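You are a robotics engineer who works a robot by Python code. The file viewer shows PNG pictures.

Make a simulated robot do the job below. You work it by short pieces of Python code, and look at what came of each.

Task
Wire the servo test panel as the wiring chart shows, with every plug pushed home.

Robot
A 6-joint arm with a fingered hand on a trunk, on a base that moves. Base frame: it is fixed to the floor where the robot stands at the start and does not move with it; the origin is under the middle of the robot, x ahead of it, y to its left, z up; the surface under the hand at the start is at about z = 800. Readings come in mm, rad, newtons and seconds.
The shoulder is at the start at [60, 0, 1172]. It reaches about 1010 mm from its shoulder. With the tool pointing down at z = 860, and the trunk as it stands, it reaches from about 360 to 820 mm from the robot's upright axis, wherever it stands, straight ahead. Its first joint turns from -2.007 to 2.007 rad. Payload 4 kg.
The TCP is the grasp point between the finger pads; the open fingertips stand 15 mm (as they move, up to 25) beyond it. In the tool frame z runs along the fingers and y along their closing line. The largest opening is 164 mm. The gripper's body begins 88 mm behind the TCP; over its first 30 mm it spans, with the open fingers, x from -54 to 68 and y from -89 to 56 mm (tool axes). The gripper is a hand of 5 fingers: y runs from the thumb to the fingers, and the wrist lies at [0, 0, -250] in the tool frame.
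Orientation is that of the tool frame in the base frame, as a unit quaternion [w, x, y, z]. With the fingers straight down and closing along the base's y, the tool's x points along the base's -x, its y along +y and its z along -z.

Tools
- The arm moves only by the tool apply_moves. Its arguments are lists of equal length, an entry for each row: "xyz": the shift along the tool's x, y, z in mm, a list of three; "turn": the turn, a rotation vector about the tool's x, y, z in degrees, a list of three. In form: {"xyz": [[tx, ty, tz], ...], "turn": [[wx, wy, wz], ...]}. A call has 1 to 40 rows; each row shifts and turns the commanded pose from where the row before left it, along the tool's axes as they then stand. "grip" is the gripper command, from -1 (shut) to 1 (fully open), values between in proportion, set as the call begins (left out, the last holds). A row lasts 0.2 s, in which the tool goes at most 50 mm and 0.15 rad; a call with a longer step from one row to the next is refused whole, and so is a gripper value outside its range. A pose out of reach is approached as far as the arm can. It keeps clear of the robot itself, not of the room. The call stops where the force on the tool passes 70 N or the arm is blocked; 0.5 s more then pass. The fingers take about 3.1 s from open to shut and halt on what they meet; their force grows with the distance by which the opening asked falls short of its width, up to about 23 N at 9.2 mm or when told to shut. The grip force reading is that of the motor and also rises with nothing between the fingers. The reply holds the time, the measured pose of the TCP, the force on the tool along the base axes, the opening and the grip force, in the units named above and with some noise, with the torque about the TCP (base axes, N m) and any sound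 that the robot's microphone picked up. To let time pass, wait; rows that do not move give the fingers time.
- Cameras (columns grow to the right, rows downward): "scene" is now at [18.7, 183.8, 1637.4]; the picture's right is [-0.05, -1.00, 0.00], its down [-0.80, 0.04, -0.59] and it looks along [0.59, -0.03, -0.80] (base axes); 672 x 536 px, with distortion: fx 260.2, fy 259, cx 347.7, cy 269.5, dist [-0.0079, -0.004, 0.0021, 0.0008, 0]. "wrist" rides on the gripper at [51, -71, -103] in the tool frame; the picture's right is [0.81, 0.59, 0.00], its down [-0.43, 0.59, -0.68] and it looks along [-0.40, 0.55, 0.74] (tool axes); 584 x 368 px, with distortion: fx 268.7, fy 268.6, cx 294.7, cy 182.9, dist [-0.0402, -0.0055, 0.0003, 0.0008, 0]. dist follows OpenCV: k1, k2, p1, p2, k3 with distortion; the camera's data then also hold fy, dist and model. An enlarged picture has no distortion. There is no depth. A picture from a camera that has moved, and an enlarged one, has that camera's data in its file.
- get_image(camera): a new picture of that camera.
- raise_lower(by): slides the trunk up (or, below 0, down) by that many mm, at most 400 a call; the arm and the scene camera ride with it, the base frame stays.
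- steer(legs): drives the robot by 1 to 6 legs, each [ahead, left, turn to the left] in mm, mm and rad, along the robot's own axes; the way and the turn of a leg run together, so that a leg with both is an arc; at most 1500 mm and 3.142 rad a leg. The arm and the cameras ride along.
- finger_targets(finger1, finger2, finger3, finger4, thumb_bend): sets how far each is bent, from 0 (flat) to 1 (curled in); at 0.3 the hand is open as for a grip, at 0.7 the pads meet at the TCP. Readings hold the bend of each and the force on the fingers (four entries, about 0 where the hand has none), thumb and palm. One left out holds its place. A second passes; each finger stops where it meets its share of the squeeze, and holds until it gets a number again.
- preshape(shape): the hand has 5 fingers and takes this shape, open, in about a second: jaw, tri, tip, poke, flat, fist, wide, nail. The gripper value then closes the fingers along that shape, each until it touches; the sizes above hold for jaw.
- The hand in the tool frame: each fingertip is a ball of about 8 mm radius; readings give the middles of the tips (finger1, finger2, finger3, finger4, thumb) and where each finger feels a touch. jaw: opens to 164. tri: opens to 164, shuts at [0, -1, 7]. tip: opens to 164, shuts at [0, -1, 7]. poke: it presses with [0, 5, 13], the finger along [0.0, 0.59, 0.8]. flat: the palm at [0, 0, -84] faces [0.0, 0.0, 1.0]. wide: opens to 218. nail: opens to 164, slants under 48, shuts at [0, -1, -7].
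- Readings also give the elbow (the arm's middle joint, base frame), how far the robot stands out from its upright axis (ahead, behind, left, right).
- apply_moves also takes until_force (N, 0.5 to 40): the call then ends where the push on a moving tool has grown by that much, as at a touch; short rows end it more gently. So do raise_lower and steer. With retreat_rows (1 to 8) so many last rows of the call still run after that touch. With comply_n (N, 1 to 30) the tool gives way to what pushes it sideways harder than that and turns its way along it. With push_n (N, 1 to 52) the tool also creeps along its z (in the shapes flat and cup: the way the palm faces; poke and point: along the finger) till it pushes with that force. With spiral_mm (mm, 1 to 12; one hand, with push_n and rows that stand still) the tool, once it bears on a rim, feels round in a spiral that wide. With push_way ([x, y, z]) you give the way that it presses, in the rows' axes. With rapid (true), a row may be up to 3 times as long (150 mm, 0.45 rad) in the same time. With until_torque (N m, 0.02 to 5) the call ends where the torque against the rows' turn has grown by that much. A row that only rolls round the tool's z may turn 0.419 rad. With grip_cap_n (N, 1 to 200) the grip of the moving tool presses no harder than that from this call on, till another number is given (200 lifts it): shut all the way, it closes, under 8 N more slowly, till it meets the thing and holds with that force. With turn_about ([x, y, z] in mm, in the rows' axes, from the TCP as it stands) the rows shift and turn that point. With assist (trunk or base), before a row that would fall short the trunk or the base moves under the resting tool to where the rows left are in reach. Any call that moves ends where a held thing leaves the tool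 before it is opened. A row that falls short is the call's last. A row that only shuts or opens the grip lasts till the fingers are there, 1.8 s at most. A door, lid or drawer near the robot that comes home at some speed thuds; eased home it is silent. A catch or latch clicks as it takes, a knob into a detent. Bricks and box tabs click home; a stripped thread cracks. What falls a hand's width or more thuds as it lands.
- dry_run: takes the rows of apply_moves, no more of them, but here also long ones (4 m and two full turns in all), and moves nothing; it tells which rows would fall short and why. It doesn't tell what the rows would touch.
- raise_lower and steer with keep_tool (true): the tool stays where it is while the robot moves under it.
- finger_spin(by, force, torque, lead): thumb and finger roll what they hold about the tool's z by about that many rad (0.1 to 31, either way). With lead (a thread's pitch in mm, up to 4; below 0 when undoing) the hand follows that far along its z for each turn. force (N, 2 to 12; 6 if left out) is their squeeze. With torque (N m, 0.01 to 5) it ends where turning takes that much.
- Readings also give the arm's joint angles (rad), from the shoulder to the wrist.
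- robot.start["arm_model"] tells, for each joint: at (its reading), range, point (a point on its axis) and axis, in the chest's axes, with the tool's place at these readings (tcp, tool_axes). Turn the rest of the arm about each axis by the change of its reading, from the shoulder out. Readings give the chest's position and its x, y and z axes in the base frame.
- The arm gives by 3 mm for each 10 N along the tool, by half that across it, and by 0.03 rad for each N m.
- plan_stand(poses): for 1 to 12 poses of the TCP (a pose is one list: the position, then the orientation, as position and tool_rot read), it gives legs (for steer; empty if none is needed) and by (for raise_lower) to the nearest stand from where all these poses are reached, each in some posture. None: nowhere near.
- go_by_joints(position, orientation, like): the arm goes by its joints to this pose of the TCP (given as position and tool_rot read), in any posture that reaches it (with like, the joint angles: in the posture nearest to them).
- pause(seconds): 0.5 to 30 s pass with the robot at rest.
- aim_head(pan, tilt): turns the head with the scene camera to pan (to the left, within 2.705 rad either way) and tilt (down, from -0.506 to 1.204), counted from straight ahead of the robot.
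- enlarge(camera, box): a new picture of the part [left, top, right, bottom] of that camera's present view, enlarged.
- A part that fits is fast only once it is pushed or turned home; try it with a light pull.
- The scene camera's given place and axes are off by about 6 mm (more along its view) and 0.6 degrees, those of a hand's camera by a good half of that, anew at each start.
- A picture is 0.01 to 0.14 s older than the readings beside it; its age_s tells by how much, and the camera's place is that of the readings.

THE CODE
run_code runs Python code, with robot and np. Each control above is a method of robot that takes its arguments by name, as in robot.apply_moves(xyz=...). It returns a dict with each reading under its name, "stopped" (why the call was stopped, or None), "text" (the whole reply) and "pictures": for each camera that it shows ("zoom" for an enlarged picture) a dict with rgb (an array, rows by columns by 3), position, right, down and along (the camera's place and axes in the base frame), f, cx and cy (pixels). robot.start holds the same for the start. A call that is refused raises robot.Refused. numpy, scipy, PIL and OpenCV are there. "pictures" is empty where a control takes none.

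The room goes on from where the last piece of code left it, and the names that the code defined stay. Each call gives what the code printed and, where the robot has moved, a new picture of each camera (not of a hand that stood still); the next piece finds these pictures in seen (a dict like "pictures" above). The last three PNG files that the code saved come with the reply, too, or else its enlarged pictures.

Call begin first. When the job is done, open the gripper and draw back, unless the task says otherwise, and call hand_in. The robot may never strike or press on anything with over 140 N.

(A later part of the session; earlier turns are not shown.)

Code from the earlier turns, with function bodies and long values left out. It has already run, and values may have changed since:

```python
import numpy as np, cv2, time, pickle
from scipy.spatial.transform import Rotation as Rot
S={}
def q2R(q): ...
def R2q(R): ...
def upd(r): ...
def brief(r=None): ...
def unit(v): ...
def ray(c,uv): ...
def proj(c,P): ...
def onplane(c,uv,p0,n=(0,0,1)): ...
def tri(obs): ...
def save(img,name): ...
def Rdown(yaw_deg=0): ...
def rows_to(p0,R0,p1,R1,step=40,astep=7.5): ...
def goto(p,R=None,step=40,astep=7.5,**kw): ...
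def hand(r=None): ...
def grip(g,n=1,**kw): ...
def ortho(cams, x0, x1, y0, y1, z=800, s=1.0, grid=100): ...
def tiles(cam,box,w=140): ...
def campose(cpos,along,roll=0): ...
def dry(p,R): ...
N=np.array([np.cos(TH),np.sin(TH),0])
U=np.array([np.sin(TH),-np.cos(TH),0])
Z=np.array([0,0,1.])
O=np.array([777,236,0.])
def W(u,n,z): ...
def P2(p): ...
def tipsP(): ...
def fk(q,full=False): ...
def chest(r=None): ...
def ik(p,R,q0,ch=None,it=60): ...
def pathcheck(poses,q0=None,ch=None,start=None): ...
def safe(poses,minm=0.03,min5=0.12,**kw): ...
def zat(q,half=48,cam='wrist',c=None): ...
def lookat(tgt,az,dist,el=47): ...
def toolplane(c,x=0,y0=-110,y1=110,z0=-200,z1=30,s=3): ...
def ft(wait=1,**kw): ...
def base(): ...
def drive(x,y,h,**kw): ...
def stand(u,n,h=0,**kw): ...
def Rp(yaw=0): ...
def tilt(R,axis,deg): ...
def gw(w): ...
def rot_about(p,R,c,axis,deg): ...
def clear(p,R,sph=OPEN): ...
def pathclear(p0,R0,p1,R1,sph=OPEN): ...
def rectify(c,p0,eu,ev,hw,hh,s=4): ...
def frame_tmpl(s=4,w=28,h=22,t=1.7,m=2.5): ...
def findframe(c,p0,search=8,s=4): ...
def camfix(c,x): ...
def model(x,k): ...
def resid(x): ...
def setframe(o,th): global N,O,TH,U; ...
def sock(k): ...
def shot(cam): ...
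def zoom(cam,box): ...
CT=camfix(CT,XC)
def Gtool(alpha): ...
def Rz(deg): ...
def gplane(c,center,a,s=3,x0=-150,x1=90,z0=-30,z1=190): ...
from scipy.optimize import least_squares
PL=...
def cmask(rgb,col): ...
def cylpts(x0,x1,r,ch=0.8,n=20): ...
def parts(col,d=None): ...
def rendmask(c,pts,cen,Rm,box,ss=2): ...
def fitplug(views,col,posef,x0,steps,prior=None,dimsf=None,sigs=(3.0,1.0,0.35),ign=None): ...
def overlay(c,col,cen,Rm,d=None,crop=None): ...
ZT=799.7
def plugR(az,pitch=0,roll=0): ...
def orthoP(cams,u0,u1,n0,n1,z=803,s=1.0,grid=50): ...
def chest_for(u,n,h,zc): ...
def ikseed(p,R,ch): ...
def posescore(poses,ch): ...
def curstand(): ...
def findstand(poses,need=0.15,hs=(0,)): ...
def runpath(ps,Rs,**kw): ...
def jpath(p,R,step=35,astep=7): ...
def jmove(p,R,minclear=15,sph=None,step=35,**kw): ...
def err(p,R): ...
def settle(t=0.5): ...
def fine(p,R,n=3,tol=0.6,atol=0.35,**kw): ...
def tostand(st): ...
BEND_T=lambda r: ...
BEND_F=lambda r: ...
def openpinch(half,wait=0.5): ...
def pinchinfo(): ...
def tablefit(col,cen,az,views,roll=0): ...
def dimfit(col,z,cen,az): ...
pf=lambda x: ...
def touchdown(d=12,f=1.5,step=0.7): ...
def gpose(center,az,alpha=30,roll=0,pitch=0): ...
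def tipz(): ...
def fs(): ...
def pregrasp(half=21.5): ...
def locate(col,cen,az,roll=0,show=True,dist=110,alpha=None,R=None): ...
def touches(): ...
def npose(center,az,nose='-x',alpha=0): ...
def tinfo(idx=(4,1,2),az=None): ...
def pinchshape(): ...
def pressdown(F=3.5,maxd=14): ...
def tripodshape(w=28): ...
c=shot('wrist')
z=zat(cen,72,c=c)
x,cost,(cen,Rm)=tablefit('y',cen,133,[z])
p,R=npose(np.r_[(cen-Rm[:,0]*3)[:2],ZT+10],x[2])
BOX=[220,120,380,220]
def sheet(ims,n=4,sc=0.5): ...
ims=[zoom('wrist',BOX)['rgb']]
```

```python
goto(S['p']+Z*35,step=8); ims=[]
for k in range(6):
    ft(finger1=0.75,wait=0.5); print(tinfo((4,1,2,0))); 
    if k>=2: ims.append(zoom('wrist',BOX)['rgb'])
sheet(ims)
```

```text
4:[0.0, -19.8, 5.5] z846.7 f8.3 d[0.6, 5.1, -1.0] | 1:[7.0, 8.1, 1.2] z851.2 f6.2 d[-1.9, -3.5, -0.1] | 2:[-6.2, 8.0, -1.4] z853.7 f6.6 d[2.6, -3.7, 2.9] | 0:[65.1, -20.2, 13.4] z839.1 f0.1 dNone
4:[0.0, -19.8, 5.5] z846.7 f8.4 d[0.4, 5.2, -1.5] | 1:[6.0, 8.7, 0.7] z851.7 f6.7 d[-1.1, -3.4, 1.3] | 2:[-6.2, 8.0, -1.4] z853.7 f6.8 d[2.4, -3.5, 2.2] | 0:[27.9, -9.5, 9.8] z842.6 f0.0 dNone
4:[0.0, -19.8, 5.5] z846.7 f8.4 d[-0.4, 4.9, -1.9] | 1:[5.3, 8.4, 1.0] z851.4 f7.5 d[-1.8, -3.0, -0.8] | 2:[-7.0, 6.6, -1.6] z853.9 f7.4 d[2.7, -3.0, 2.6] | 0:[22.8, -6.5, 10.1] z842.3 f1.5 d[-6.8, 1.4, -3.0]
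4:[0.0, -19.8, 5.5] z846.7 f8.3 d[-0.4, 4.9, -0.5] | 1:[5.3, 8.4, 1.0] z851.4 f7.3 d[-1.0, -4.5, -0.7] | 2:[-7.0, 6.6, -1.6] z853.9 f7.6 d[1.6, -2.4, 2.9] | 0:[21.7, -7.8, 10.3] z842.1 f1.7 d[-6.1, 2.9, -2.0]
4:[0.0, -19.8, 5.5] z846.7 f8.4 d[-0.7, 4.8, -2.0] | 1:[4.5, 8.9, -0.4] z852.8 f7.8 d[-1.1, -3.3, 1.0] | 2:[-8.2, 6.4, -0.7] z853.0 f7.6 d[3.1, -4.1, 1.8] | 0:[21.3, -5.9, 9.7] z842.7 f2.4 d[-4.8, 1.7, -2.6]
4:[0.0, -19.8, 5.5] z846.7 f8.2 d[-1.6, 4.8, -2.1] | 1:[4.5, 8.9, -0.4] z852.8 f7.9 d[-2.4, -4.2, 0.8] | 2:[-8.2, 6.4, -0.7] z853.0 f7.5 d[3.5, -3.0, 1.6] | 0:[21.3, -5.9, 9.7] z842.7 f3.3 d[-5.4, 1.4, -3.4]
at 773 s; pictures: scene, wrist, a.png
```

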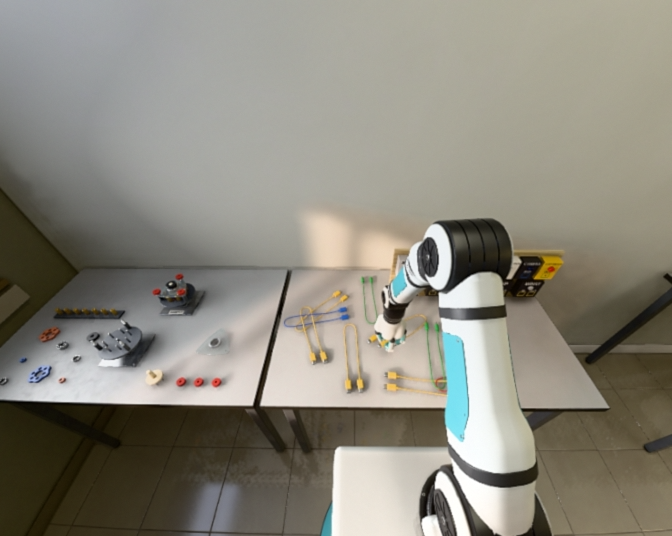

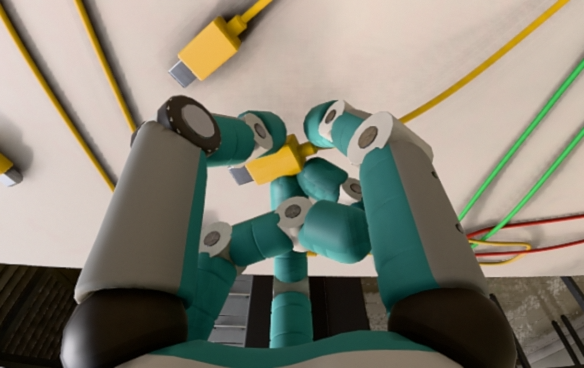

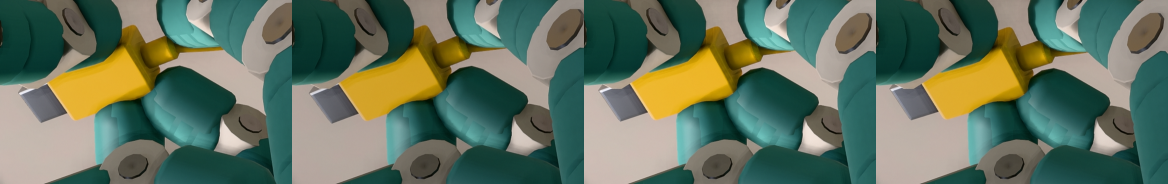

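```python
vis2 = r'''
def toolcam(z):
    d=dict(z); 
    for k in ('position','right','down','along'): d[k]=CT[k]
    return d
def tealmask(rgb,dil=4):
    h=cv2.cvtColor(np.ascontiguousarray(rgb).astype(np.float32)/255,cv2.COLOR_RGB2HSV); H,Sat,Vv=h[...,0],h[...,1],h[...,2]
    m=((H>152)&(H<195)&(Sat>0.25))
    return m
def ignmask(rgb,col,dil=5):
    h=cv2.cvtColor(np.ascontiguousarray(rgb).astype(np.float32)/255,cv2.COLOR_RGB2HSV); H,Sat,Vv=h[...,0],h[...,1],h[...,2]
    m=tealmask(rgb)
    if col in 'yr': m|=((H>70)&(H<200)&(Sat>0.25))
    m=cv2.morphologyEx(m.astype(np.uint8),cv2.MORPH_OPEN,np.ones((3,3),np.uint8))
    return cv2.dilate(m,cv2.getStructuringElement(cv2.MORPH_ELLIPSE,(2*dil+1,2*dil+1))).astype(np.float32)
B0=np.c_[[-1,0,0],[0,1,0],[0,0,-1]].astype(float)   # plug axes (nose,left,up) in tool frame for nose -x
def handpose(x):
    """x: centre xyz in tool, yaw (ccw seen from above), nose-down pitch, roll"""
    return np.array(x[:3]),B0@Rot.from_euler('ZYX',x[3:6],degrees=True).as_matrix()
def boxedges(col,cen,Rm,c):
    d=PL[col]; h=np.array([d['L'],d['W'],d['H']])/2; eye=Rm.T@(c['position']-cen); E=[]
    for ax in range(3):
        a,b=[k for k in range(3) if k!=ax]
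        for sa in(-1,1):
            for sb in(-1,1):
                va=sa*eye[a]>h[a]; vb=sb*eye[b]>h[b]
                if not(va or vb): continue
                p=np.zeros(3);p[a]=sa*(h[a]-0.25);p[b]=sb*(h[b]-0.25); e=np.eye(3)[ax]
                for t in np.arange(-h[ax]+1.6,h[ax]-1.5,0.8): E.append((p+e*t,e,va and vb))
    return E
def cyledges(col,cen,Rm,c):
    d=PL[col]; eye=Rm.T@(c['position']-cen); E=[]; ph=np.arctan2(eye[2],eye[1]); ex=np.array([1.,0,0])
    for (r,x0,x1) in [(d['W']/2,-d['L']/2+1.2,d['L']/2-1.2)]:
        for s in(-1,1):
            a=ph+s*np.arccos(r/np.hypot(eye[1],eye[2]))
            for t in np.arange(x0,x1,0.8): E.append((np.array([t,r*np.cos(a),r*np.sin(a)]),ex,False))
    r=d['W']/2-0.25
    for a in np.arange(0,2*np.pi,0.12):
        side=np.cos(a-ph)>0.15; far=np.cos(a-ph)<-0.15; tg=np.array([0,-np.sin(a),np.cos(a)])
        for sx in(-1,1):
            capvis=sx*eye[0]>d['L']/2; p=np.array([sx*(d['L']/2-0.25),r*np.cos(a),r*np.sin(a)])
            if side: E.append((p,tg,capvis))
            elif far and capvis: E.append((p,tg,False))
    return E
def edgefit(c,col,posef,x,prior,x0=None,ranges=(1.6,1.0,0.6),ign=None):
    x=np.array(x,float); x0=x.copy() if x0 is None else np.array(x0,float)
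    M=cv2.GaussianBlur(cmask(c['rgb'],col),(0,0),1.0); G=cv2.GaussianBlur(c['rgb'].astype(np.float32).max(2)/255,(0,0),1.5)
    if ign is None: ign=ignmask(c['rgb'],col)
    H,Wd=M.shape
    for rg in ranges:
        cen,Rm=posef(x); ppm=c['f']/((cen-c['position'])@c['along'])
        E=(boxedges if PL[col]['kind']=='box' else cyledges)(col,cen,Rm,c)
        boot=cv2.dilate((rendmask(c,parts(col)[1:],cen,Rm,(0,0,Wd,H),1)>0.5).astype(np.uint8),np.ones((9,9),np.uint8))
        P=np.array([e[0] for e in E]);D=np.array([e[1] for e in E]); uv=proj(c,cen+P@Rm.T); tg=proj(c,cen+(P+D*0.1)@Rm.T)-uv; tg/=np.linalg.norm(tg,axis=1,keepdims=True); nr=np.c_[-tg[:,1],tg[:,0]]
        cu=proj(c,cen); nr*=np.sign(((uv-cu)*nr).sum(1))[:,None]
        ts=np.arange(-int(rg*ppm)-2,int(rg*ppm)+3); keep=[];tgt=[];wt=[]
        for i in range(len(E)):
            q=(uv[i]+ts[:,None]*nr[i]).astype(np.float32)
            if q.min()<1 or q[:,0].max()>Wd-2 or q[:,1].max()>H-2: continue
            if boot[int(uv[i,1]),int(uv[i,0])]: continue
            smp=lambda A:cv2.remap(A,q[:,0][None],q[:,1][None],cv2.INTER_LINEAR)[0]
            m=smp(M);ig=smp(ign)
            if E[i][2]:
                g=np.abs(np.gradient(smp(G)))*(m>0.7)*(ig<0.1); g=np.convolve(g,np.ones(5)/5,'same'); j=g[2:-2].argmax()+2
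                if g[j]<0.004 or j in(2,len(ts)-3): continue
                keep.append(i);tgt.append(q[j]);wt.append(0.45)
            else:
                g=-np.gradient(m); j=g[2:-2].argmax()+2
                if g[j]<0.12 or ig[max(0,j-3):j+4].max()>0.1: continue
                keep.append(i);tgt.append(q[j]);wt.append(1.0)
        if len(keep)<8: return x,dict(n=len(keep),rms=9,sd=None,pts=np.zeros((0,2)))
        P=P[keep];nr=nr[keep];tgt=np.array(tgt);wt=np.array(wt)
        def res(xx):
            cen,Rm=posef(xx); return np.r_[((proj(c,cen+P@Rm.T)-tgt)*nr).sum(1)/ppm*wt/0.35,(xx-x0)*np.array(prior)]
        sol=least_squares(res,x,loss='cauchy',f_scale=0.7,diff_step=None); x=sol.x
    e=res(x)[:len(keep)]*0.35
    return x,dict(n=len(keep),rms=round(float(np.median(np.abs(e))),3),sd=np.sqrt(np.diag(np.linalg.inv(sol.jac.T@sol.jac+1e-9*np.eye(len(x))))).round(2),pts=tgt)
def inhand(col,x0=None,z=None,box=(215,110,365,205)):
    z=toolcam(z or zoom('wrist',box)); t=np.array(S['r']['fingertips']); mid=(t[4]+(t[1]+t[2])/2)/2
    if x0 is None: x0=[mid[0]-3,mid[1],mid[2]+2,0,0,0]
    ig=ignmask(z['rgb'],col); cyl=PL[col]['kind']=='cyl'
    x,cost=fitplug([z],col,handpose,x0,[.3,.3,.3,1.2,1.2,1.5],prior=[.05,.35,.1,.02,.02,5 if cyl else .03],sigs=(2.5,1.2,0.5),ign=[ig])
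    x,info=edgefit(z,col,handpose,x,[.05,.3,.05,.02,.02,5 if cyl else .02],x0=np.r_[x[0],mid[1] if abs(x[3])<10 else x[1],x[2:]],ign=ig)
    im=overlay(z,col,*handpose(x))
    for q in info['pts']: cv2.circle(im,(int(q[0]),int(q[1])),1,(255,255,255),-1)
    S['ov']=im; S['zin']=z
    return x,{k:v for k,v in info.items() if k!='pts'}
'''
open('/workdir/vis2.py','w').write(vis2); exec(vis2)
t=time.time(); xh,info=inhand('y'); print(xh,info,time.time()-t); save(S['ov'],'a.png')
```

```text
[-7.927 -3.345  7.684 -0.945  8.255 20.408] {'n': 65, 'rms': 0.066, 'sd': array([0.59, 0.57, 1.  , 0.93, 1.3 , 1.85])} 1.5817139148712158
at 773 s; pictures: a.png
```

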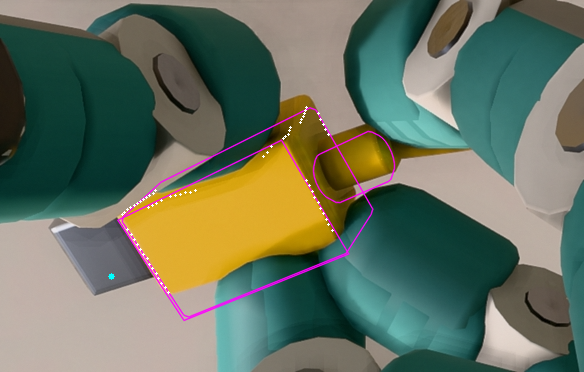

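```python
z=S['zin']; ig=ignmask(z['rgb'],'y'); ims=[]
for x0 in [[-6,-5,6,0,0,0],[-6,-5,6,10,0,25],[-6,-5,6,10,0,-25],[-6,-5,6,15,10,-10]]:
    x,cost=fitplug([z],'y',handpose,x0,[.3,.3,.3,1.2,1.2,1.5],prior=[.05,.35,.1,.02,.02,.03],sigs=(2.5,1.2,0.5),ign=[ig]); print(x,cost); ims.append(overlay(z,'y',*handpose(x)))
ims[-1]=np.dstack([cmask(z['rgb'],'y')*255,ig*255,ig*0]).astype(np.uint8)
sheet(ims,2,0.8)
```

```text
[-5.582 -4.614  5.256  3.983  9.606  6.934] 16.304618145620214
[-4.767 -5.849  3.413  5.935 13.753 12.605] 16.11022057187458
[ -5.96   -3.827   6.961  -5.422  -5.905 -36.301] 13.407928955736606
[ -5.798  -3.796   6.741  -3.831  -4.145 -32.671] 14.132857705266225
at 773 s; pictures: a.png
```

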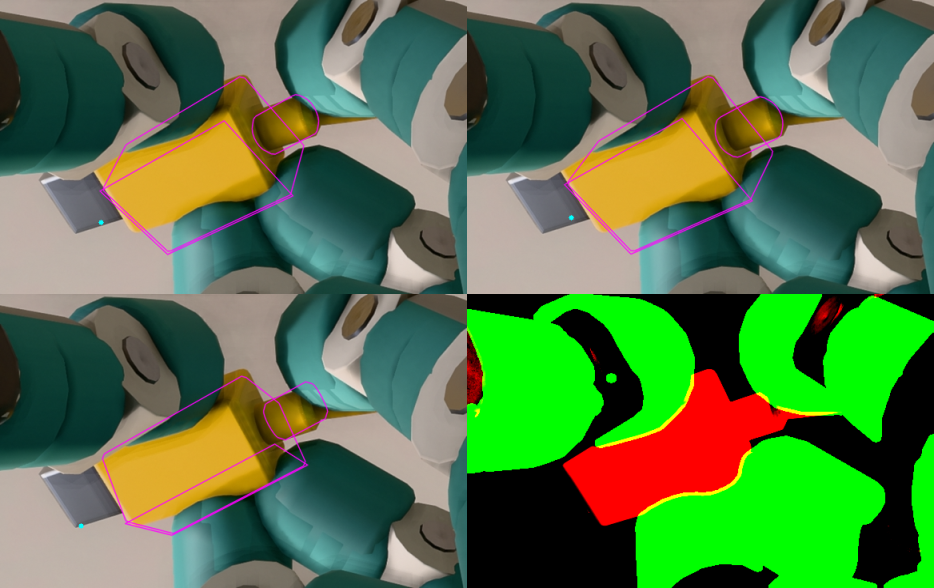

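```python
def pnp(z,col,obs,x0,prior=(0.01,0.3,0.01,0.003,0.003,0.003)):
    x0=np.array(x0,float); P=np.array([o[0] for o in obs],float); uv=np.array([o[1] for o in obs],float)
    f=lambda x:np.r_[(proj(z,handpose(x)[0]+P@handpose(x)[1].T)-uv).ravel()/4,(x-x0)*np.array(prior)]
    s=least_squares(f,x0); return s.x,np.abs(s.fun[:2*len(P)]*4).max()
h=np.array([13.7,8.1,6.2])
x,e=pnp(z,'y',[(h*[1,-1,1],(119,217)),(h*[1,1,1],(169,292)),(h*[-1,-1,1],(283,140)),(h*[-1,-1,-1],(307,95)),([25.5,-5,3],(52,224)),([25.5,5,3],(95,293)),([-22,0,0],(383,150))],[-6,-5.5,5,0,0,0]); print(x,e)
def ignmask(rgb,col,dil=5):
    h=cv2.cvtColor(np.ascontiguousarray(rgb).astype(np.float32)/255,cv2.COLOR_RGB2HSV); H,Sat,Vv=h[...,0],h[...,1],h[...,2]
    m=tealmask(rgb)
    if col in 'yr': m|=((H>70)&(H<200)&(Sat>0.25))
    m=cv2.morphologyEx(m.astype(np.uint8),cv2.MORPH_OPEN,np.ones((3,3),np.uint8))
    el=lambda r:cv2.getStructuringElement(cv2.MORPH_ELLIPSE,(2*r+1,2*r+1))
    cl=cv2.morphologyEx(m,cv2.MORPH_CLOSE,el(36))&(cmask(rgb,col)<0.5)
    return cv2.dilate(m|cl.astype(np.uint8),el(dil)).astype(np.float32)
ig=ignmask(z['rgb'],'y'); ims=[overlay(z,'y',*handpose(x))]
x2,cost=fitplug([z],'y',handpose,[-6,-5,6,0,0,0],[.3,.3,.3,1.2,1.2,1.5],prior=[.05,.35,.1,.02,.02,.03],sigs=(2.5,1.2,0.5),ign=[ig]); print(x2,cost); ims.append(overlay(z,'y',*handpose(x2)))
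sheet(ims,2,0.9)
```

```text
[-8.847 -5.15  10.143 -9.941  5.15   7.13 ] 10.645710143507358
[ -8.56   -4.776  10.946 -16.367  -4.36   -4.771] 3.8715113539465724
at 773 s; pictures: a.png
```

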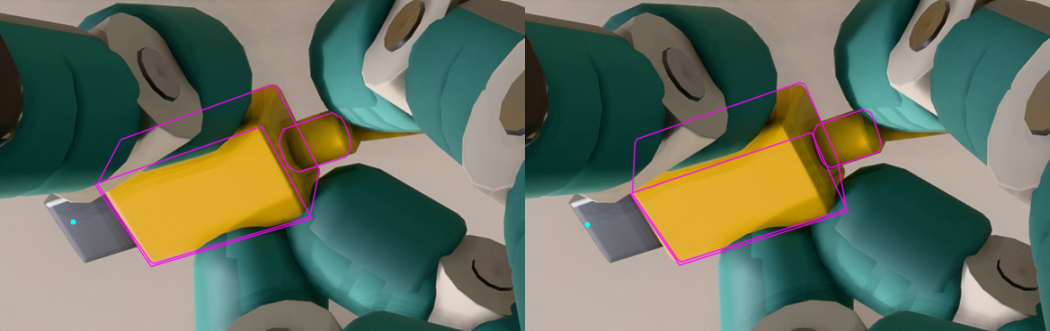

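```python
ft(finger1=0.3,wait=0); ft(finger1=0.0,wait=0); ft(finger1=0.0,wait=1); hand()
goto(S['p']-Z*45,step=3,until_force=2.0); brief()
ft(thumb_bend=0.58,finger2=0.58,finger3=0.58,wait=1); goto(S['p']+Z*100,step=15)
def nlocate(col,cen,az,roll=0,h=120,half=72):
    p,R=npose(np.r_[cen[:2],ZT+h],az); jmove(p,R); settle(0.8)
    z=zat(cen,half); x,cost,(cen,Rm)=tablefit(col,cen,az,[z],roll); S['ov']=overlay(z,col,cen,Rm); return x,cost,cen,Rm
tripodshape()
x,cost,cen,Rm=nlocate('y',cen,125); print(x,cost); ims=[S['ov']]
p,R=npose(np.r_[(cen-Rm[:,0]*1.5)[:2],ZT+10],x[2])
safe([(p+Z*30,R)]); fine(p+Z*3,R)
pressdown(2.5); print(tinfo(),S['r']['mean force'])
ft(thumb_bend=0.8,finger2=1.0,finger3=0.8,wait=0.5); print(tinfo(),S['r']['mean force'])
goto(S['p']+Z*25,step=5); settle(0.5); print(tinfo()); ims.append(zoom('wrist',BOX)['rgb'])
for k in range(6):
    ft(finger3=0.72,wait=0.5); print(tinfo()); ims.append(zoom('wrist',BOX)['rgb'])
sheet(ims)
```

```text
fingers w 98.4 bend [0.03, 0.71, 0.72, 1.0, 0.63] tips [[111.0, -35.5, -10.2], [6.0, 7.4, -0.2], [-6.7, 7.5, -1.1], [19.6, 6.2, -46.0], [-0.9, -20.7, 5.5]]
t 780.3 p [509.7, 241.2, 814.3] q [0.002, 0.928, -0.371, 0.001] F [-0.3, -1.1, 0.7] T [0.01, -0.03, -0.04] w 98.4 gf 10.8 ff [0.0, 6.4, 7.7, 0.0, 8.4, 0.0] stop stopped in row 14: the force on the tool changed by as much as was asked; the commanded pose now lies on the row's line, as far along as the tool got
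[ -51.092 -264.91   121.707] 11.165700682484562
4:[0.4, -21.8, -8.5] z807.5 f2.0 d[-0.2, 0.9, 8.6] | 1:[13.0, 17.8, -8.2] z807.3 f1.6 d[-0.2, 0.1, 8.7] | 2:[-13.5, 17.9, -9.1] z808.1 f0.8 d[0.3, 0.1, 8.9] [-0.43, -0.05, 4.18]
4:[0.3, -14.5, -5.1] z808.1 f18.2 d[-0.2, 5.4, 6.8] | 1:[11.2, 15.1, -6.1] z808.9 f2.7 d[0.5, -6.7, 3.9] | 2:[-10.3, 14.7, -5.5] z808.3 f3.0 d[-1.3, -5.9, 3.3] [1.59, 1.89, 12.49]
4:[0.6, -16.7, -2.3] z825.9 f2.9 d[-0.6, 5.8, 0.1] | 1:[10.4, 13.6, -4.7] z828.3 f1.2 d[0.7, -6.9, 4.2] | 2:[-10.0, 14.3, -5.5] z829.1 f1.7 d[-0.6, -7.5, 5.3]
4:[-0.2, -18.3, -0.1] z823.7 f4.5 d[0.6, 5.9, 0.8] | 1:[9.2, 12.3, -4.3] z827.9 f1.2 d[-0.6, -7.6, 0.1] | 2:[-8.4, 9.8, -0.9] z824.5 f3.4 d[-0.7, -5.8, -0.3]
4:[-0.2, -18.3, -0.1] z823.6 f5.2 d[0.8, 5.7, 0.5] | 1:[8.5, 10.7, -2.3] z825.8 f1.9 d[-0.5, -4.7, 4.9] | 2:[-6.8, 10.2, 5.1] z818.4 f3.6 d[0.4, -6.0, -1.2]
4:[-0.8, -17.6, -1.4] z824.9 f5.0 d[1.1, 4.9, 2.2] | 1:[8.5, 10.7, -2.3] z825.8 f1.4 d[0.4, -5.9, 5.9] | 2:[-5.9, 9.8, 9.5] z814.0 f3.8 d[-0.4, -5.7, -3.8]
4:[-0.8, -17.6, -1.4] z824.9 f5.4 d[0.7, 5.5, 2.1] | 1:[8.5, 10.7, -2.3] z825.8 f1.3 d[-0.5, -5.1, 7.1] | 2:[-6.1, 9.1, 8.0] z815.5 f4.5 d[1.7, -3.9, -1.8]
4:[-0.5, -18.0, -0.7] z824.2 f6.2 d[0.6, 5.5, 1.7] | 1:[7.6, 10.8, -3.9] z827.4 f1.1 d[-0.5, -5.3, 8.3] | 2:[-4.9, 8.7, 7.5] z816.0 f5.6 d[-0.4, -4.6, -2.0]
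4:[0.0, -19.9, -0.3] z823.8 f7.9 d[-1.2, 5.9, 2.1] | 1:[5.9, 9.7, -2.8] z826.3 f1.1 d[0.6, -5.8, 8.0] | 2:[-7.4, 7.3, 6.6] z816.9 f7.2 d[1.9, -4.8, -0.2]
at 823 s; pictures: scene, wrist, a.png
```

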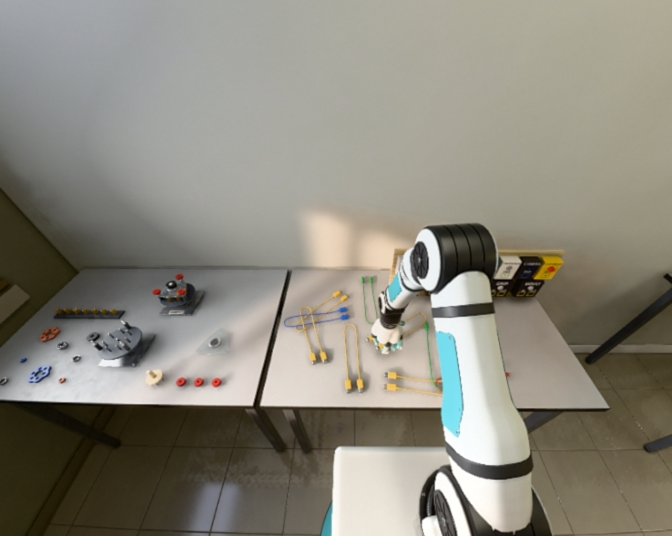

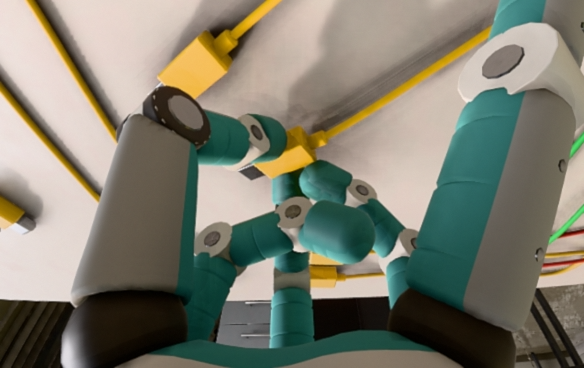

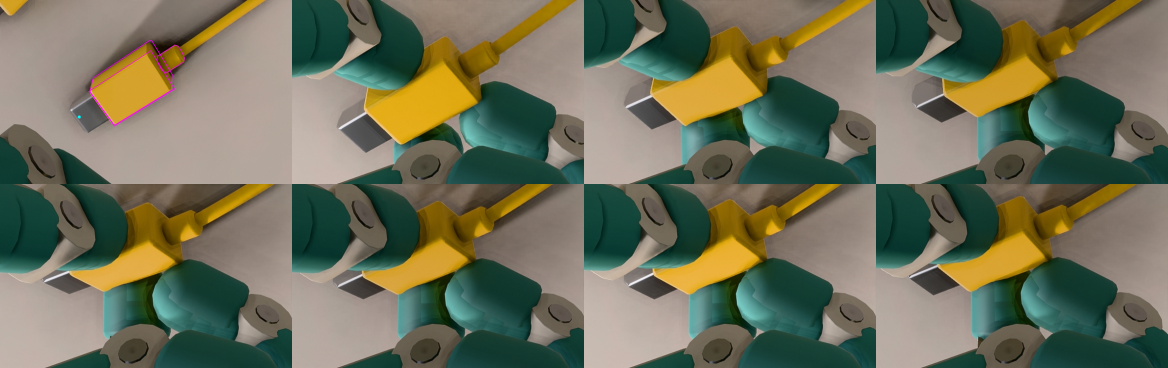

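```python
vis3=r'''
SHELL={'y':(12.,8.),'b':(12.,4.5)}; PIN={'g':3.5,'r':5.5}
def faceimg(c,col,cen,Rm,box,ss=2):
    """soft label images: list of (H,W) float for each visible face (+boot)"""
    d=PL[col]; u0,v0,u1,v1=box; lab=np.zeros(((v1-v0)*ss,(u1-u0)*ss),np.uint8); eye=Rm.T@(c['position']-cen)
    def draw(P,k):
        uv=((proj(c,cen+P@Rm.T)-[u0,v0]+0.5)*ss-0.5); cv2.fillConvexPoly(lab,cv2.convexHull(np.round(uv*16).astype(np.int32)),k,cv2.LINE_8,4)
    pts=parts(col); L=d['L']
    if d['kind']=='box':
        w,hh=SHELL[col]; t=d['tip']
        sh=np.array([[x,sy*(w/2-ch),sz*(hh/2-ch)] for x,ch in[(L/2,0),(L/2+t-2,0),(L/2+t,1.1)] for sy in(-1,1) for sz in(-1,1)]); draw(sh,6)
        h=np.array([L,d['W'],d['H']])/2-0.15
        for ax in range(3):
            for s in(-1,1):
                if s*eye[ax]>h[ax]:
                    P=np.array([[a,b,e] for a in(-1,1) for b in(-1,1) for e in(-1,1)],float); draw(P[P[:,ax]==s]*h,ax+1)
    else:
        draw(cylpts(L/2,L/2+d['tip'],PIN[col]/2,0.7,12),6); draw(pts[0],3)
        if -eye[0]>L/2: draw(cylpts(-L/2,-L/2+0.01,d['W']/2-0.5,0.0),1)
    draw(cylpts(-L/2-14,-L/2-7,1.6,0.1,10),5); draw(cylpts(-L/2-8,-L/2,3.4,0.5),4)
    return [cv2.resize((lab==k).astype(np.float32),(u1-u0,v1-v0),interpolation=cv2.INTER_AREA) for k in range(1,7)]
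def shrink(z,k):
    d=dict(z); h,w=z['rgb'].shape[:2]; d['rgb']=cv2.resize(np.ascontiguousarray(z['rgb']),(w//k,h//k),interpolation=cv2.INTER_AREA); d['f']=z['f']/k; d['cx']=(z['cx']+.5)/k-.5; d['cy']=(z['cy']+.5)/k-.5; return d
def photofit(z,col,posef,x0,xp,prior,steps,ig,sigs=(1.2,0.5),k=3,iters=7):
    c=shrink(z,k); h,w=c['rgb'].shape[:2]; rs=lambda A:cv2.resize(A,(w,h),interpolation=cv2.INTER_AREA)
    M=rs(cmask(z['rgb'],col)); Wt=1-rs(ig); f=z['rgb'].astype(np.float32)/255
    I=rs(np.log(f.max(2)+0.05)); x=np.array(x0,float); xp=np.array(xp,float); prior=np.array(prior); steps=np.array(steps)
    Mi=rs(cv2.erode(cmask(z['rgb'],col),np.ones((5,5),np.uint8)))*Wt
    # metal: bluer than the warm table
    chroma=(f[...,0]-f[...,2])/(f.sum(2)+0.05); metal=rs(np.clip((0.035-chroma)/0.025+0.5,0,1)*(1-cmask(z['rgb'],col))*(1-tealmask(z['rgb'])))
    cen,Rm=posef(x); ppm=c['f']/((cen-c['position'])@c['along']); box=(0,0,w,h)
    for sg in sigs:
        F=faceimg(c,col,*posef(x),box); near=cv2.distanceTransform((sum(F[:4])<0.5).astype(np.uint8),cv2.DIST_L2,3)<(3+sg)*ppm
        W1=Wt*near*(1-np.clip(cv2.GaussianBlur(F[4],(0,0),ppm*1.2)*3,0,1)*(sum(F[:4])<0.5))
        nears=cv2.distanceTransform((F[5]<0.5).astype(np.uint8),cv2.DIST_L2,3)<(2+sg)*ppm
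        W3=Wt*nears*S.get('wmetal',0.5)
        s=sg*ppm; kk=max(1,int(s))
        def res(xx):
            F=faceimg(c,col,*posef(xx),box); A=sum(F[:5]); r1=(A-M)*W1
            r2=np.zeros_like(I)
            for j in range(3 if PL[col]['kind']=='box' else 0):
                wj=F[j]*Mi; sj=wj.sum()
                if sj>1: r2+=wj*np.clip(I-(I*wj).sum()/sj,-0.5,0.5)
            r3=(F[5]-metal)*W3
            g=lambda r,s:cv2.GaussianBlur(r,(0,0),s)[::kk,::kk].ravel()*kk/ppm
            return np.r_[g(r1,s),1.6*g(r2,s*0.6),g(r3,s),(xx-xp)*prior]
        for it in range(iters):
            r0=res(x); J=np.stack([(res(x+np.eye(len(x))[i]*steps[i])-res(x-np.eye(len(x))[i]*steps[i]))/2 for i in range(len(x))],1)
            dx=np.clip(-np.linalg.solve(J.T@J+1e-4*np.eye(len(x)),J.T@r0),-10,10)
            for lam in(1.6,1,0.5,0.2):
                if (res(x+lam*dx*steps)**2).sum()<(r0**2).sum(): x=x+lam*dx*steps; break
            else: break
            if np.abs(dx).max()<0.12: break
    return x,float((res(x)**2).sum())
def inhand(col,starts=None,z=None,box=(215,105,365,200)):
    z=toolcam(z or zoom('wrist',box)); t=np.array(S['r']['fingertips']); mid=(t[4]+(t[1]+t[2])/2)/2; cyl=PL[col]['kind']=='cyl'
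    xp=np.array([mid[0]-3,mid[1],mid[2]+2,0,8,0]); ig=ignmask(z['rgb'],col); R=[]
    for s in starts or [(0,5,0),(-10,20,-15),(-10,20,15),(0,30,0)][:(4 if not cyl else 4)]:
        x0=np.r_[xp[:3],s] if len(s)==3 else np.array(s,float)
        if cyl: x0[5]=0
        R.append(photofit(z,col,handpose,x0,xp,[.05,.4,.12,.015,.015,5 if cyl else .015],[.35,.35,.35,1.5,1.5,2],ig,sigs=(2.2,1.0,0.5)))
    R.sort(key=lambda r:r[1]); x,cost=photofit(z,col,handpose,R[0][0],xp,[.05,.3,.08,.01,.01,5 if cyl else .01],[.2,.2,.2,.8,.8,1],ig,sigs=(0.35,),k=2)
    S['ov']=overlay(z,col,*handpose(x)); S['zin']=z; S['alts']=R
    return x,cost
'''
open('/workdir/vis3.py','w').write(vis3); exec(vis3)
zold=S['zin']
t=time.time(); xh,cost=inhand('y'); print(xh,cost,time.time()-t); [print(a) for a in S['alts']]; ims=[S['ov']]
xo,cost=inhand('y',z=zold); print(xo,cost); ims.append(S['ov']); sheet(ims,2,0.9)
```

```text
[-0.932 -4.907  8.593  2.074  8.47  -8.984] 44.22021127147358 6.093724489212036
(array([-1.511, -4.158,  9.615,  2.936,  8.564, -8.091]), 34.46899696043462)
(array([-0.916, -4.678,  8.538,  3.822,  9.394, -7.522]), 34.51710698089446)
(array([-1.357, -4.474,  9.284,  2.809,  8.57 , -9.428]), 34.82858659782943)
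(array([-1.011, -4.847,  8.628,  2.691,  8.512, -9.514]), 35.82381724919316)
[-8.843 -5.245 10.548 -8.946  7.443  7.52 ] 16.283921110811356
at 823 s; pictures: a.png
```

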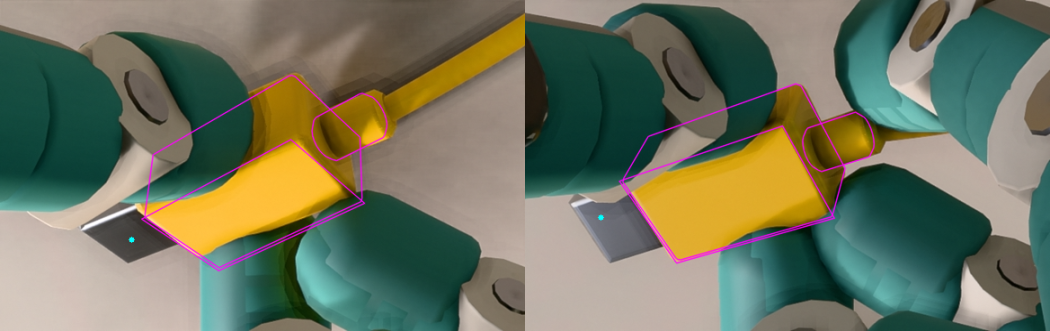

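```python
def putdown(maxd=60):
    goto(S['p']-Z*maxd,step=3,until_force=2.0)
    ft(thumb_bend=0.58,finger2=0.58,finger3=0.58,wait=0.5); ft(thumb_bend=0.58,finger2=0.58,finger3=0.58,wait=0.5); goto(S['p']+Z*100,step=15)
def npick(col,cen,az,back=1.5,roll=0,lift=30,shape=True):
    if shape: tripodshape(PL[col]['W']+11 if roll==0 else PL[col]['H']+11)
    x,cost,cen,Rm=nlocate(col,cen,az,roll); ov=S['ov']
    if abs(x[2]-az)>15: x,cost,cen,Rm=nlocate(col,cen,x[2],roll); ov=S['ov']
    print('table pose',x,round(cost,1))
    p,R=npose(np.r_[(cen-Rm[:,0]*back)[:2],ZT+10],x[2])
    safe([(p+Z*30,R)]); fine(p+Z*3,R); pressdown(2.5); print(tinfo(),S['r']['mean force'])
    ft(thumb_bend=0.8,finger2=0.8,finger3=0.8,wait=0.5)
    goto(S['p']+Z*lift,step=5); settle(0.5); print(tinfo())
    S['last']=(cen,x[2]); return ov
putdown()
ims=[npick('y',cen,120,lift=40)]; ims.append(zoom('wrist',BOX)['rgb'])
for k in range(5):
    ft(finger1=0.8,wait=0.5); print(tinfo((4,1,2,0))); 
    if k>=2: ims.append(zoom('wrist',BOX)['rgb'])
for k in range(3):
    ft(thumb_bend=0.75,finger2=0.75,finger3=0.75,wait=0.5); print(tinfo((4,1,2,0))); ims.append(zoom('wrist',BOX)['rgb'])
sheet(ims)
```

```text
table pose [ -54.737 -257.92   125.691] 9.8
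4:[-0.2, -21.2, -7.9] z814.3 f6.0 d[0.1, -23.1, 0.8] | 1:[13.2, 16.7, -8.0] z814.4 f0.0 dNone | 2:[-13.0, 18.0, -7.3] z813.7 f0.0 dNone [-0.64, -0.46, 7.4]
4:[-0.1, -10.6, 7.0] z835.9 f13.2 d[-0.3, 5.4, -0.6] | 1:[8.9, 16.6, 6.0] z837.1 f6.5 d[-0.1, -4.8, -0.7] | 2:[-9.7, 18.5, 6.3] z836.8 f6.6 d[0.1, -6.5, 0.1]
4:[-0.2, 9.6, -6.3] z849.4 f0.0 dNone | 1:[7.9, 14.9, 7.3] z835.8 f0.1 dNone | 2:[-6.9, 15.2, 8.1] z835.0 f0.0 dNone | 0:[53.7, -16.3, 11.8] z831.0 f0.1 dNone
4:[-0.2, 13.9, -9.9] z852.9 f0.0 dNone | 1:[8.4, 13.8, 7.9] z835.1 f0.0 dNone | 2:[-8.4, 14.8, 7.0] z836.0 f0.0 dNone | 0:[2.9, -1.1, -1.7] z844.6 f0.0 dNone
4:[-0.8, 14.2, -10.8] z853.8 f0.0 dNone | 1:[7.0, 12.8, 7.1] z835.9 f0.0 dNone | 2:[-6.9, 13.9, 7.2] z835.8 f0.0 dNone | 0:[1.9, 0.4, -1.1] z844.0 f0.0 dNone
4:[-0.8, 14.2, -10.8] z853.8 f0.0 dNone | 1:[7.0, 12.8, 7.1] z835.9 f0.0 dNone | 2:[-6.9, 13.9, 7.2] z835.8 f0.0 dNone | 0:[0.9, 0.0, -1.2] z844.1 f0.0 dNone
4:[0.4, 15.5, -11.4] z854.4 f0.0 dNone | 1:[7.0, 12.8, 7.1] z835.9 f0.1 dNone | 2:[-6.9, 13.9, 7.2] z835.8 f0.0 dNone | 0:[0.0, -0.5, -1.9] z844.8 f0.0 dNone
4:[-0.5, 10.5, -10.8] z853.8 f0.0 dNone | 1:[6.4, 6.1, 4.8] z838.1 f0.1 dNone | 2:[-6.4, 5.5, 5.6] z837.3 f0.0 dNone | 0:[-0.3, -3.4, -0.7] z843.6 f0.0 dNone
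4:[-0.5, 10.5, -10.8] z853.8 f0.0 dNone | 1:[6.4, 6.1, 4.8] z838.1 f0.1 dNone | 2:[-6.4, 5.5, 5.6] z837.3 f0.0 dNone | 0:[0.8, -3.8, -1.4] z844.3 f0.0 dNone
4:[-0.5, 10.5, -10.8] z853.8 f0.0 dNone | 1:[6.4, 6.1, 4.8] z838.1 f0.0 dNone | 2:[-7.4, 5.0, 5.0] z837.9 f0.0 dNone | 0:[1.2, -3.7, -0.1] z843.0 f0.0 dNone
at 868 s; pictures: scene, wrist, a.png
```

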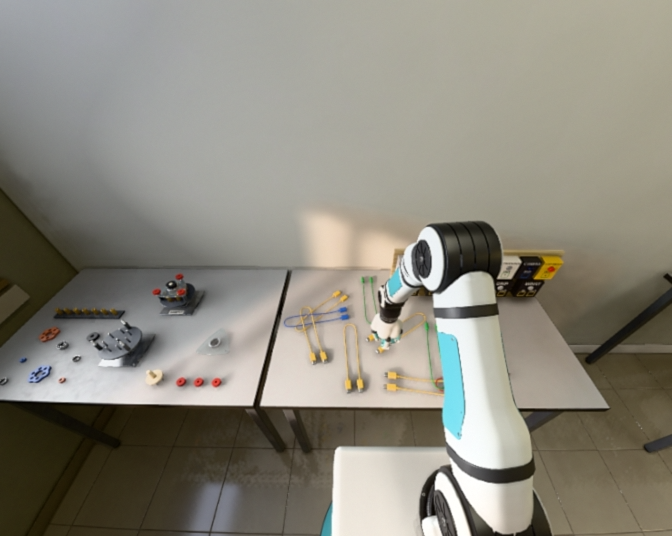

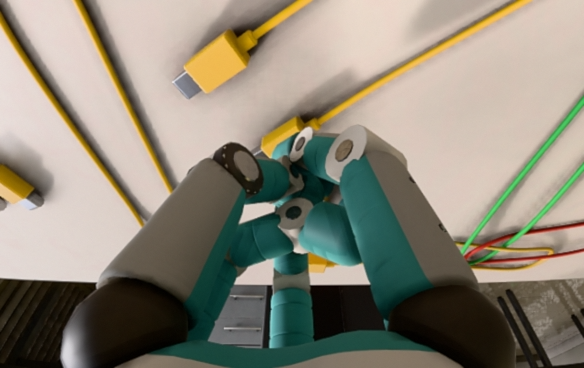

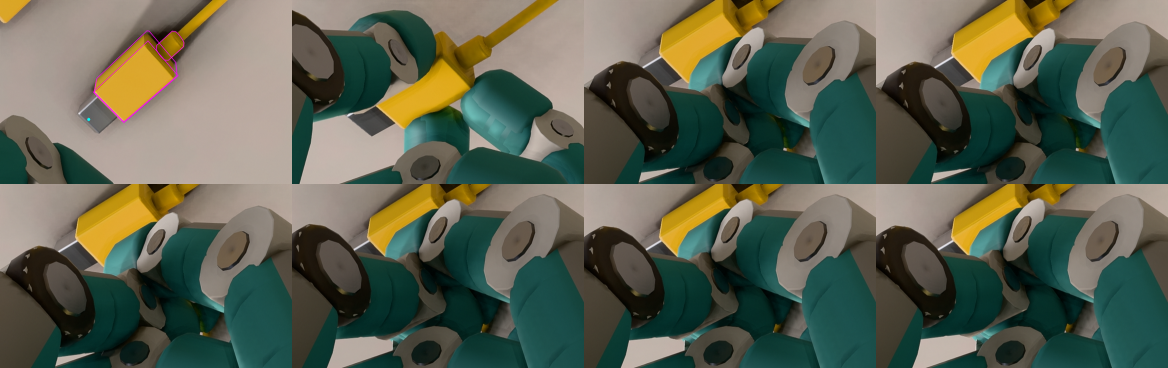

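```python
def orthoraw(cams,u0,u1,n0,n1,z,s):
    H=int((n1-n0)*s);Wd=int((u1-u0)*s); ns=n1-(np.arange(H)+.5)/s; us=u0+(np.arange(Wd)+.5)/s
    Nn,Uu=np.meshgrid(ns,us,indexing='ij'); P=O+Uu.reshape(-1,1)*U+Nn.reshape(-1,1)*N+Z*z; out=np.zeros((H,Wd,3),np.uint8)
    for c in cams:
        uv=proj(c,P).astype(np.float32); h,w=c['rgb'].shape[:2]; d=P-c['position']; dz=d@c['along']
        m=((uv[:,0]>=0)&(uv[:,0]<w-1)&(uv[:,1]>=0)&(uv[:,1]<h-1)&(dz>0.5*np.linalg.norm(d,axis=1))).reshape(H,Wd)
        im=cv2.remap(np.ascontiguousarray(c['rgb']),uv[:,0].reshape(H,Wd),uv[:,1].reshape(H,Wd),cv2.INTER_LINEAR); out[m]=im[m]
    return out
def findplugs(col,cams,u0,u1,n0,n1):
    s=1.5; M=cmask(orthoraw(cams,u0,u1,n0,n1,ZT+7,s),col); r=int(4.3*s)
    op=cv2.morphologyEx((M>0.5).astype(np.uint8),cv2.MORPH_OPEN,cv2.getStructuringElement(cv2.MORPH_ELLIPSE,(2*r+1,2*r+1)))
    n,lab,st,ce=cv2.connectedComponentsWithStats(op); out=[]
    for i in range(1,n):
        if not 150<st[i,4]/s/s<1400: continue
        best=(-9,0)
        for az in range(-180,180,3):
            a=np.array([-np.sin(np.radians(az)),-np.cos(np.radians(az))]); l=np.array([-a[1],a[0]])
            pts=np.array([[-t,0] for t in np.arange(19,42,1.5)]+[[t,0] for t in np.arange(22,30,2)]+[[t,w] for t in(-10,0,10) for w in(-4.5,4.5)]+[[t,w] for t in(-9,0,9) for w in(-15,15)],float)
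            wt=np.r_[np.ones(16),-np.ones(4),np.ones(6),-np.ones(6)*0.7]
            q=(ce[i]+(pts[:,:1]*a+pts[:,1:]*l)*s).astype(np.float32); v=cv2.remap(M,q[:,0][None],q[:,1][None],cv2.INTER_LINEAR)[0]@wt
            if v>best[0]: best=(float(v),az)
        out.append((round(u0+(ce[i][0]+.5)/s,1),round(n1-(ce[i][1]+.5)/s,1),best[1],round(best[0],1)))
    return [tuple(float(v) for v in o) for o in out]
ft(thumb_bend=0.5,finger1=0.3,finger2=0.5,finger3=0.5,wait=1); goto(S['p']+Z*90,step=15); tripodshape(); settle()
c=shot('wrist'); print(findplugs('y',[c],-200,100,-400,-100))
```

```text
[(-88.7, -215.9, 117.0, 12.0), (-55.6, -263.4, 126.0, 21.8), (-31.2, -366.5, -30.0, 9.8), (-142.4, -389.7, -177.0, 18.8), (-176.6, -392.5, 90.0, 15.1), (-39.5, -397.0, 165.0, 15.6)]
at 888 s; pictures: scene, wrist
```

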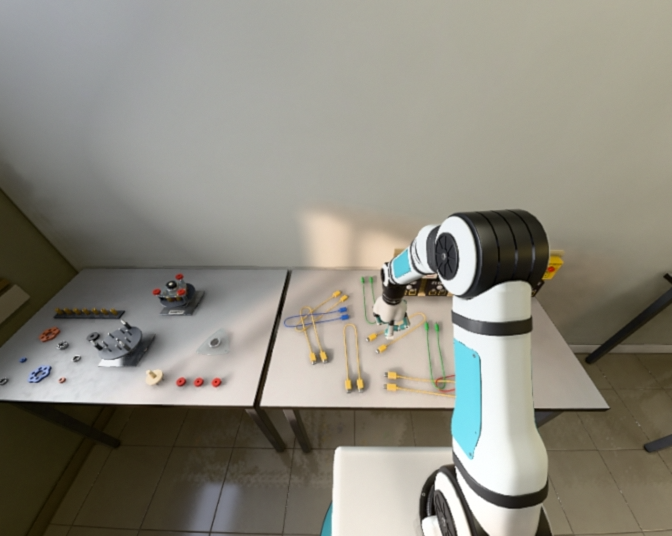

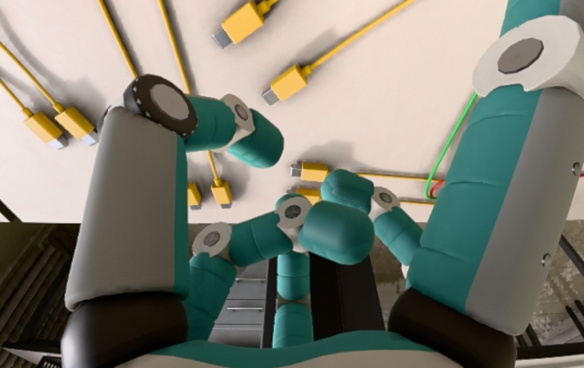

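```python
ims=[npick('y',W(-55.6,-263.4,ZT+6.5),126,lift=40,shape=False)]; ims.append(zoom('wrist',BOX)['rgb'])
def held(): f=S['r']['finger forces']; return f[4]>0.5 and f[1]+f[2]>0.5
for k in range(5):
    if not held(): break
    ft(finger1=0.8,wait=0.5); print(tinfo((4,1,2,0))); 
    if k>=2: ims.append(zoom('wrist',BOX)['rgb'])
for k in range(3):
    if not held(): break
    ft(thumb_bend=0.75,finger2=0.75,finger3=0.75,wait=0.5); print(tinfo((4,1,2,0))); ims.append(zoom('wrist',BOX)['rgb'])
sheet(ims)
```

```text
table pose [ -56.584 -265.122  124.496] 9.9
4:[-0.1, -21.2, -8.0] z808.7 f1.4 d[2.1, 4.2, 8.2] | 1:[13.3, 18.0, -9.0] z809.7 f0.3 dNone | 2:[-13.0, 17.7, -7.0] z807.8 f0.6 d[-0.2, -0.5, 6.6] [0.46, 0.45, 2.75]
4:[-0.4, -18.3, 0.4] z837.2 f3.7 d[0.1, 6.2, -0.3] | 1:[7.9, 10.5, 0.9] z836.8 f2.9 d[0.4, -5.4, 0.0] | 2:[-8.5, 11.8, -7.2] z845.0 f0.8 d[-0.4, -6.8, 3.7]
4:[-0.4, -18.3, 0.4] z837.2 f4.1 d[0.6, 5.8, 0.1] | 1:[6.3, 11.6, 5.8] z831.9 f3.4 d[0.4, -6.6, -2.0] | 2:[-8.7, 11.4, -5.0] z842.8 f0.8 d[-0.5, -7.8, 8.0] | 0:[64.3, -21.1, 13.1] z824.2 f0.0 dNone
4:[-0.4, -18.3, 0.4] z837.1 f3.1 d[-0.4, 5.9, 1.5] | 1:[4.3, 10.5, 7.7] z829.9 f3.1 d[0.2, -5.0, -2.7] | 2:[-8.7, 11.4, -5.0] z842.7 f0.7 d[-0.3, -6.3, 7.2] | 0:[24.9, -9.0, 7.8] z829.6 f0.0 dNone
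4:[-0.5, -17.4, -1.5] z839.1 f2.4 d[-0.3, 5.5, 1.1] | 1:[2.1, 11.8, 8.2] z829.6 f3.1 d[-0.2, -6.1, -0.8] | 2:[-8.9, 10.0, -5.2] z843.0 f1.7 d[2.0, -3.7, 5.9] | 0:[6.6, -0.1, -0.2] z837.9 f3.7 d[-3.7, -2.0, 8.0]
4:[-0.1, -16.6, -0.9] z838.5 f0.0 dNone | 1:[1.4, 9.8, 8.9] z828.9 f0.0 dNone | 2:[-9.4, 8.7, -6.0] z843.8 f0.0 dNone | 0:[0.4, -1.3, -3.4] z841.1 f0.0 dNone
at 909 s; pictures: scene, wrist, a.png
```

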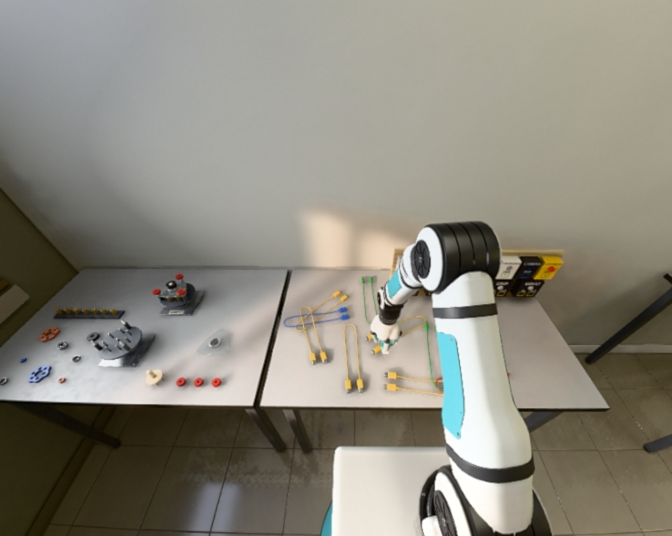

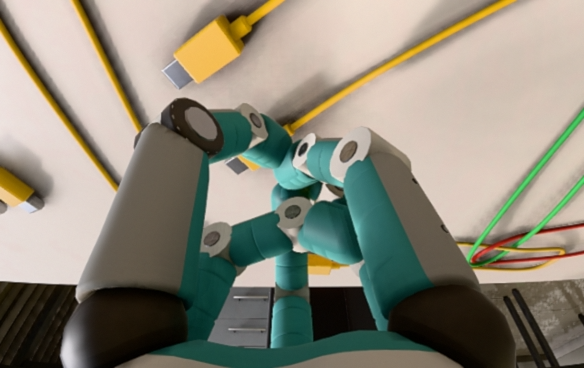

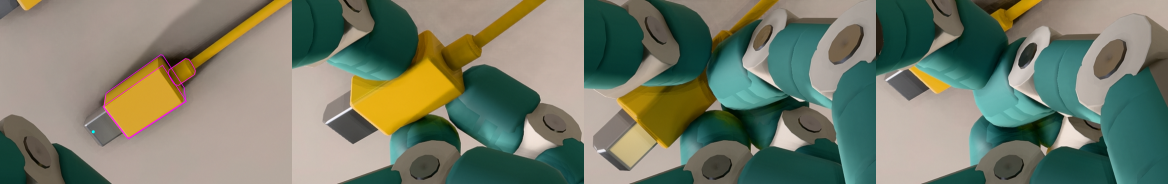

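```python
def nearest(col,cen,rad=70):
    c=shot('wrist'); u,n,_=P2(cen); L=findplugs(col,[c],u-rad-45,u+rad+45,n-rad-45,n+rad+45); L.sort(key=lambda o:np.hypot(o[0]-u,o[1]-n)); return W(L[0][0],L[0][1],ZT+6.5),L[0][2]
ft(thumb_bend=0.5,finger1=0.3,finger2=0.5,finger3=0.5,wait=1); goto(S['p']+Z*85,step=15); tripodshape(24.5); settle(); hand()
cen,az=nearest('y',S['last'][0]); x,cost,cen,Rm=nlocate('y',cen,az); print(x,cost)
p,R=npose(np.r_[(cen-Rm[:,0]*0.5)[:2],ZT+10],x[2]); S['last']=(cen,x[2])
safe([(p+Z*30,R)]); fine(p+Z*5,R); pressdown(2.5); print(tinfo(),S['r']['mean force'])
ims=[zoom('wrist',BOX)['rgb']]
ft(thumb_bend=0.8,wait=0.5); print(tinfo(),S['r']['mean force'])
goto(S['p']+Z*10,step=3); settle(); print(tinfo()); ims.append(zoom('wrist',BOX)['rgb'])
if held():
    ft(thumb_bend=0.8,wait=0.5); print(tinfo()); ims.append(zoom('wrist',BOX)['rgb'])
sheet(ims)
```

```text
fingers w 99.4 bend [0.0, 0.7, 0.7, 1.0, 0.58] tips [[113.0, -36.9, -10.8], [10.8, 16.4, -8.1], [-12.1, 15.9, -6.9], [20.0, 6.8, -46.7], [-0.3, -19.7, -7.8]]
[ -73.632 -268.708  124.232] 14.337164977934346
4:[-0.2, -19.5, -8.0] z807.2 f1.9 d[0.8, 3.1, 8.2] | 1:[10.8, 16.4, -8.1] z807.3 f0.7 d[0.6, -0.5, 8.3] | 2:[-11.3, 16.1, -8.0] z807.2 f2.2 d[-0.1, 0.1, 7.6] [-0.48, 0.36, 4.87]
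4:[0.3, -11.8, -5.2] z808.4 f15.6 d[-0.6, 3.8, 6.3] | 1:[11.0, 18.1, -7.1] z810.1 f1.5 d[-1.1, -6.8, -0.3] | 2:[-11.8, 16.5, -6.0] z809.0 f1.9 d[-1.4, -6.5, 5.5] [1.88, 2.67, 12.41]
4:[0.2, -12.1, 0.3] z808.6 f4.0 d[-1.3, 5.0, 3.9] | 1:[11.3, 17.0, -8.2] z817.1 f1.1 d[-3.5, -5.8, 2.2] | 2:[-12.3, 17.0, -5.7] z814.6 f1.0 d[0.6, -6.5, 5.3]
4:[-0.2, -7.3, 0.6] z810.2 f15.2 d[-0.9, 3.8, 2.8] | 1:[11.8, 19.8, -5.5] z816.2 f5.4 d[-1.1, -5.8, 5.1] | 2:[-11.9, 19.7, -4.7] z815.4 f4.9 d[-1.4, -6.6, 6.9]
at 949 s; pictures: scene, wrist, a.png
```

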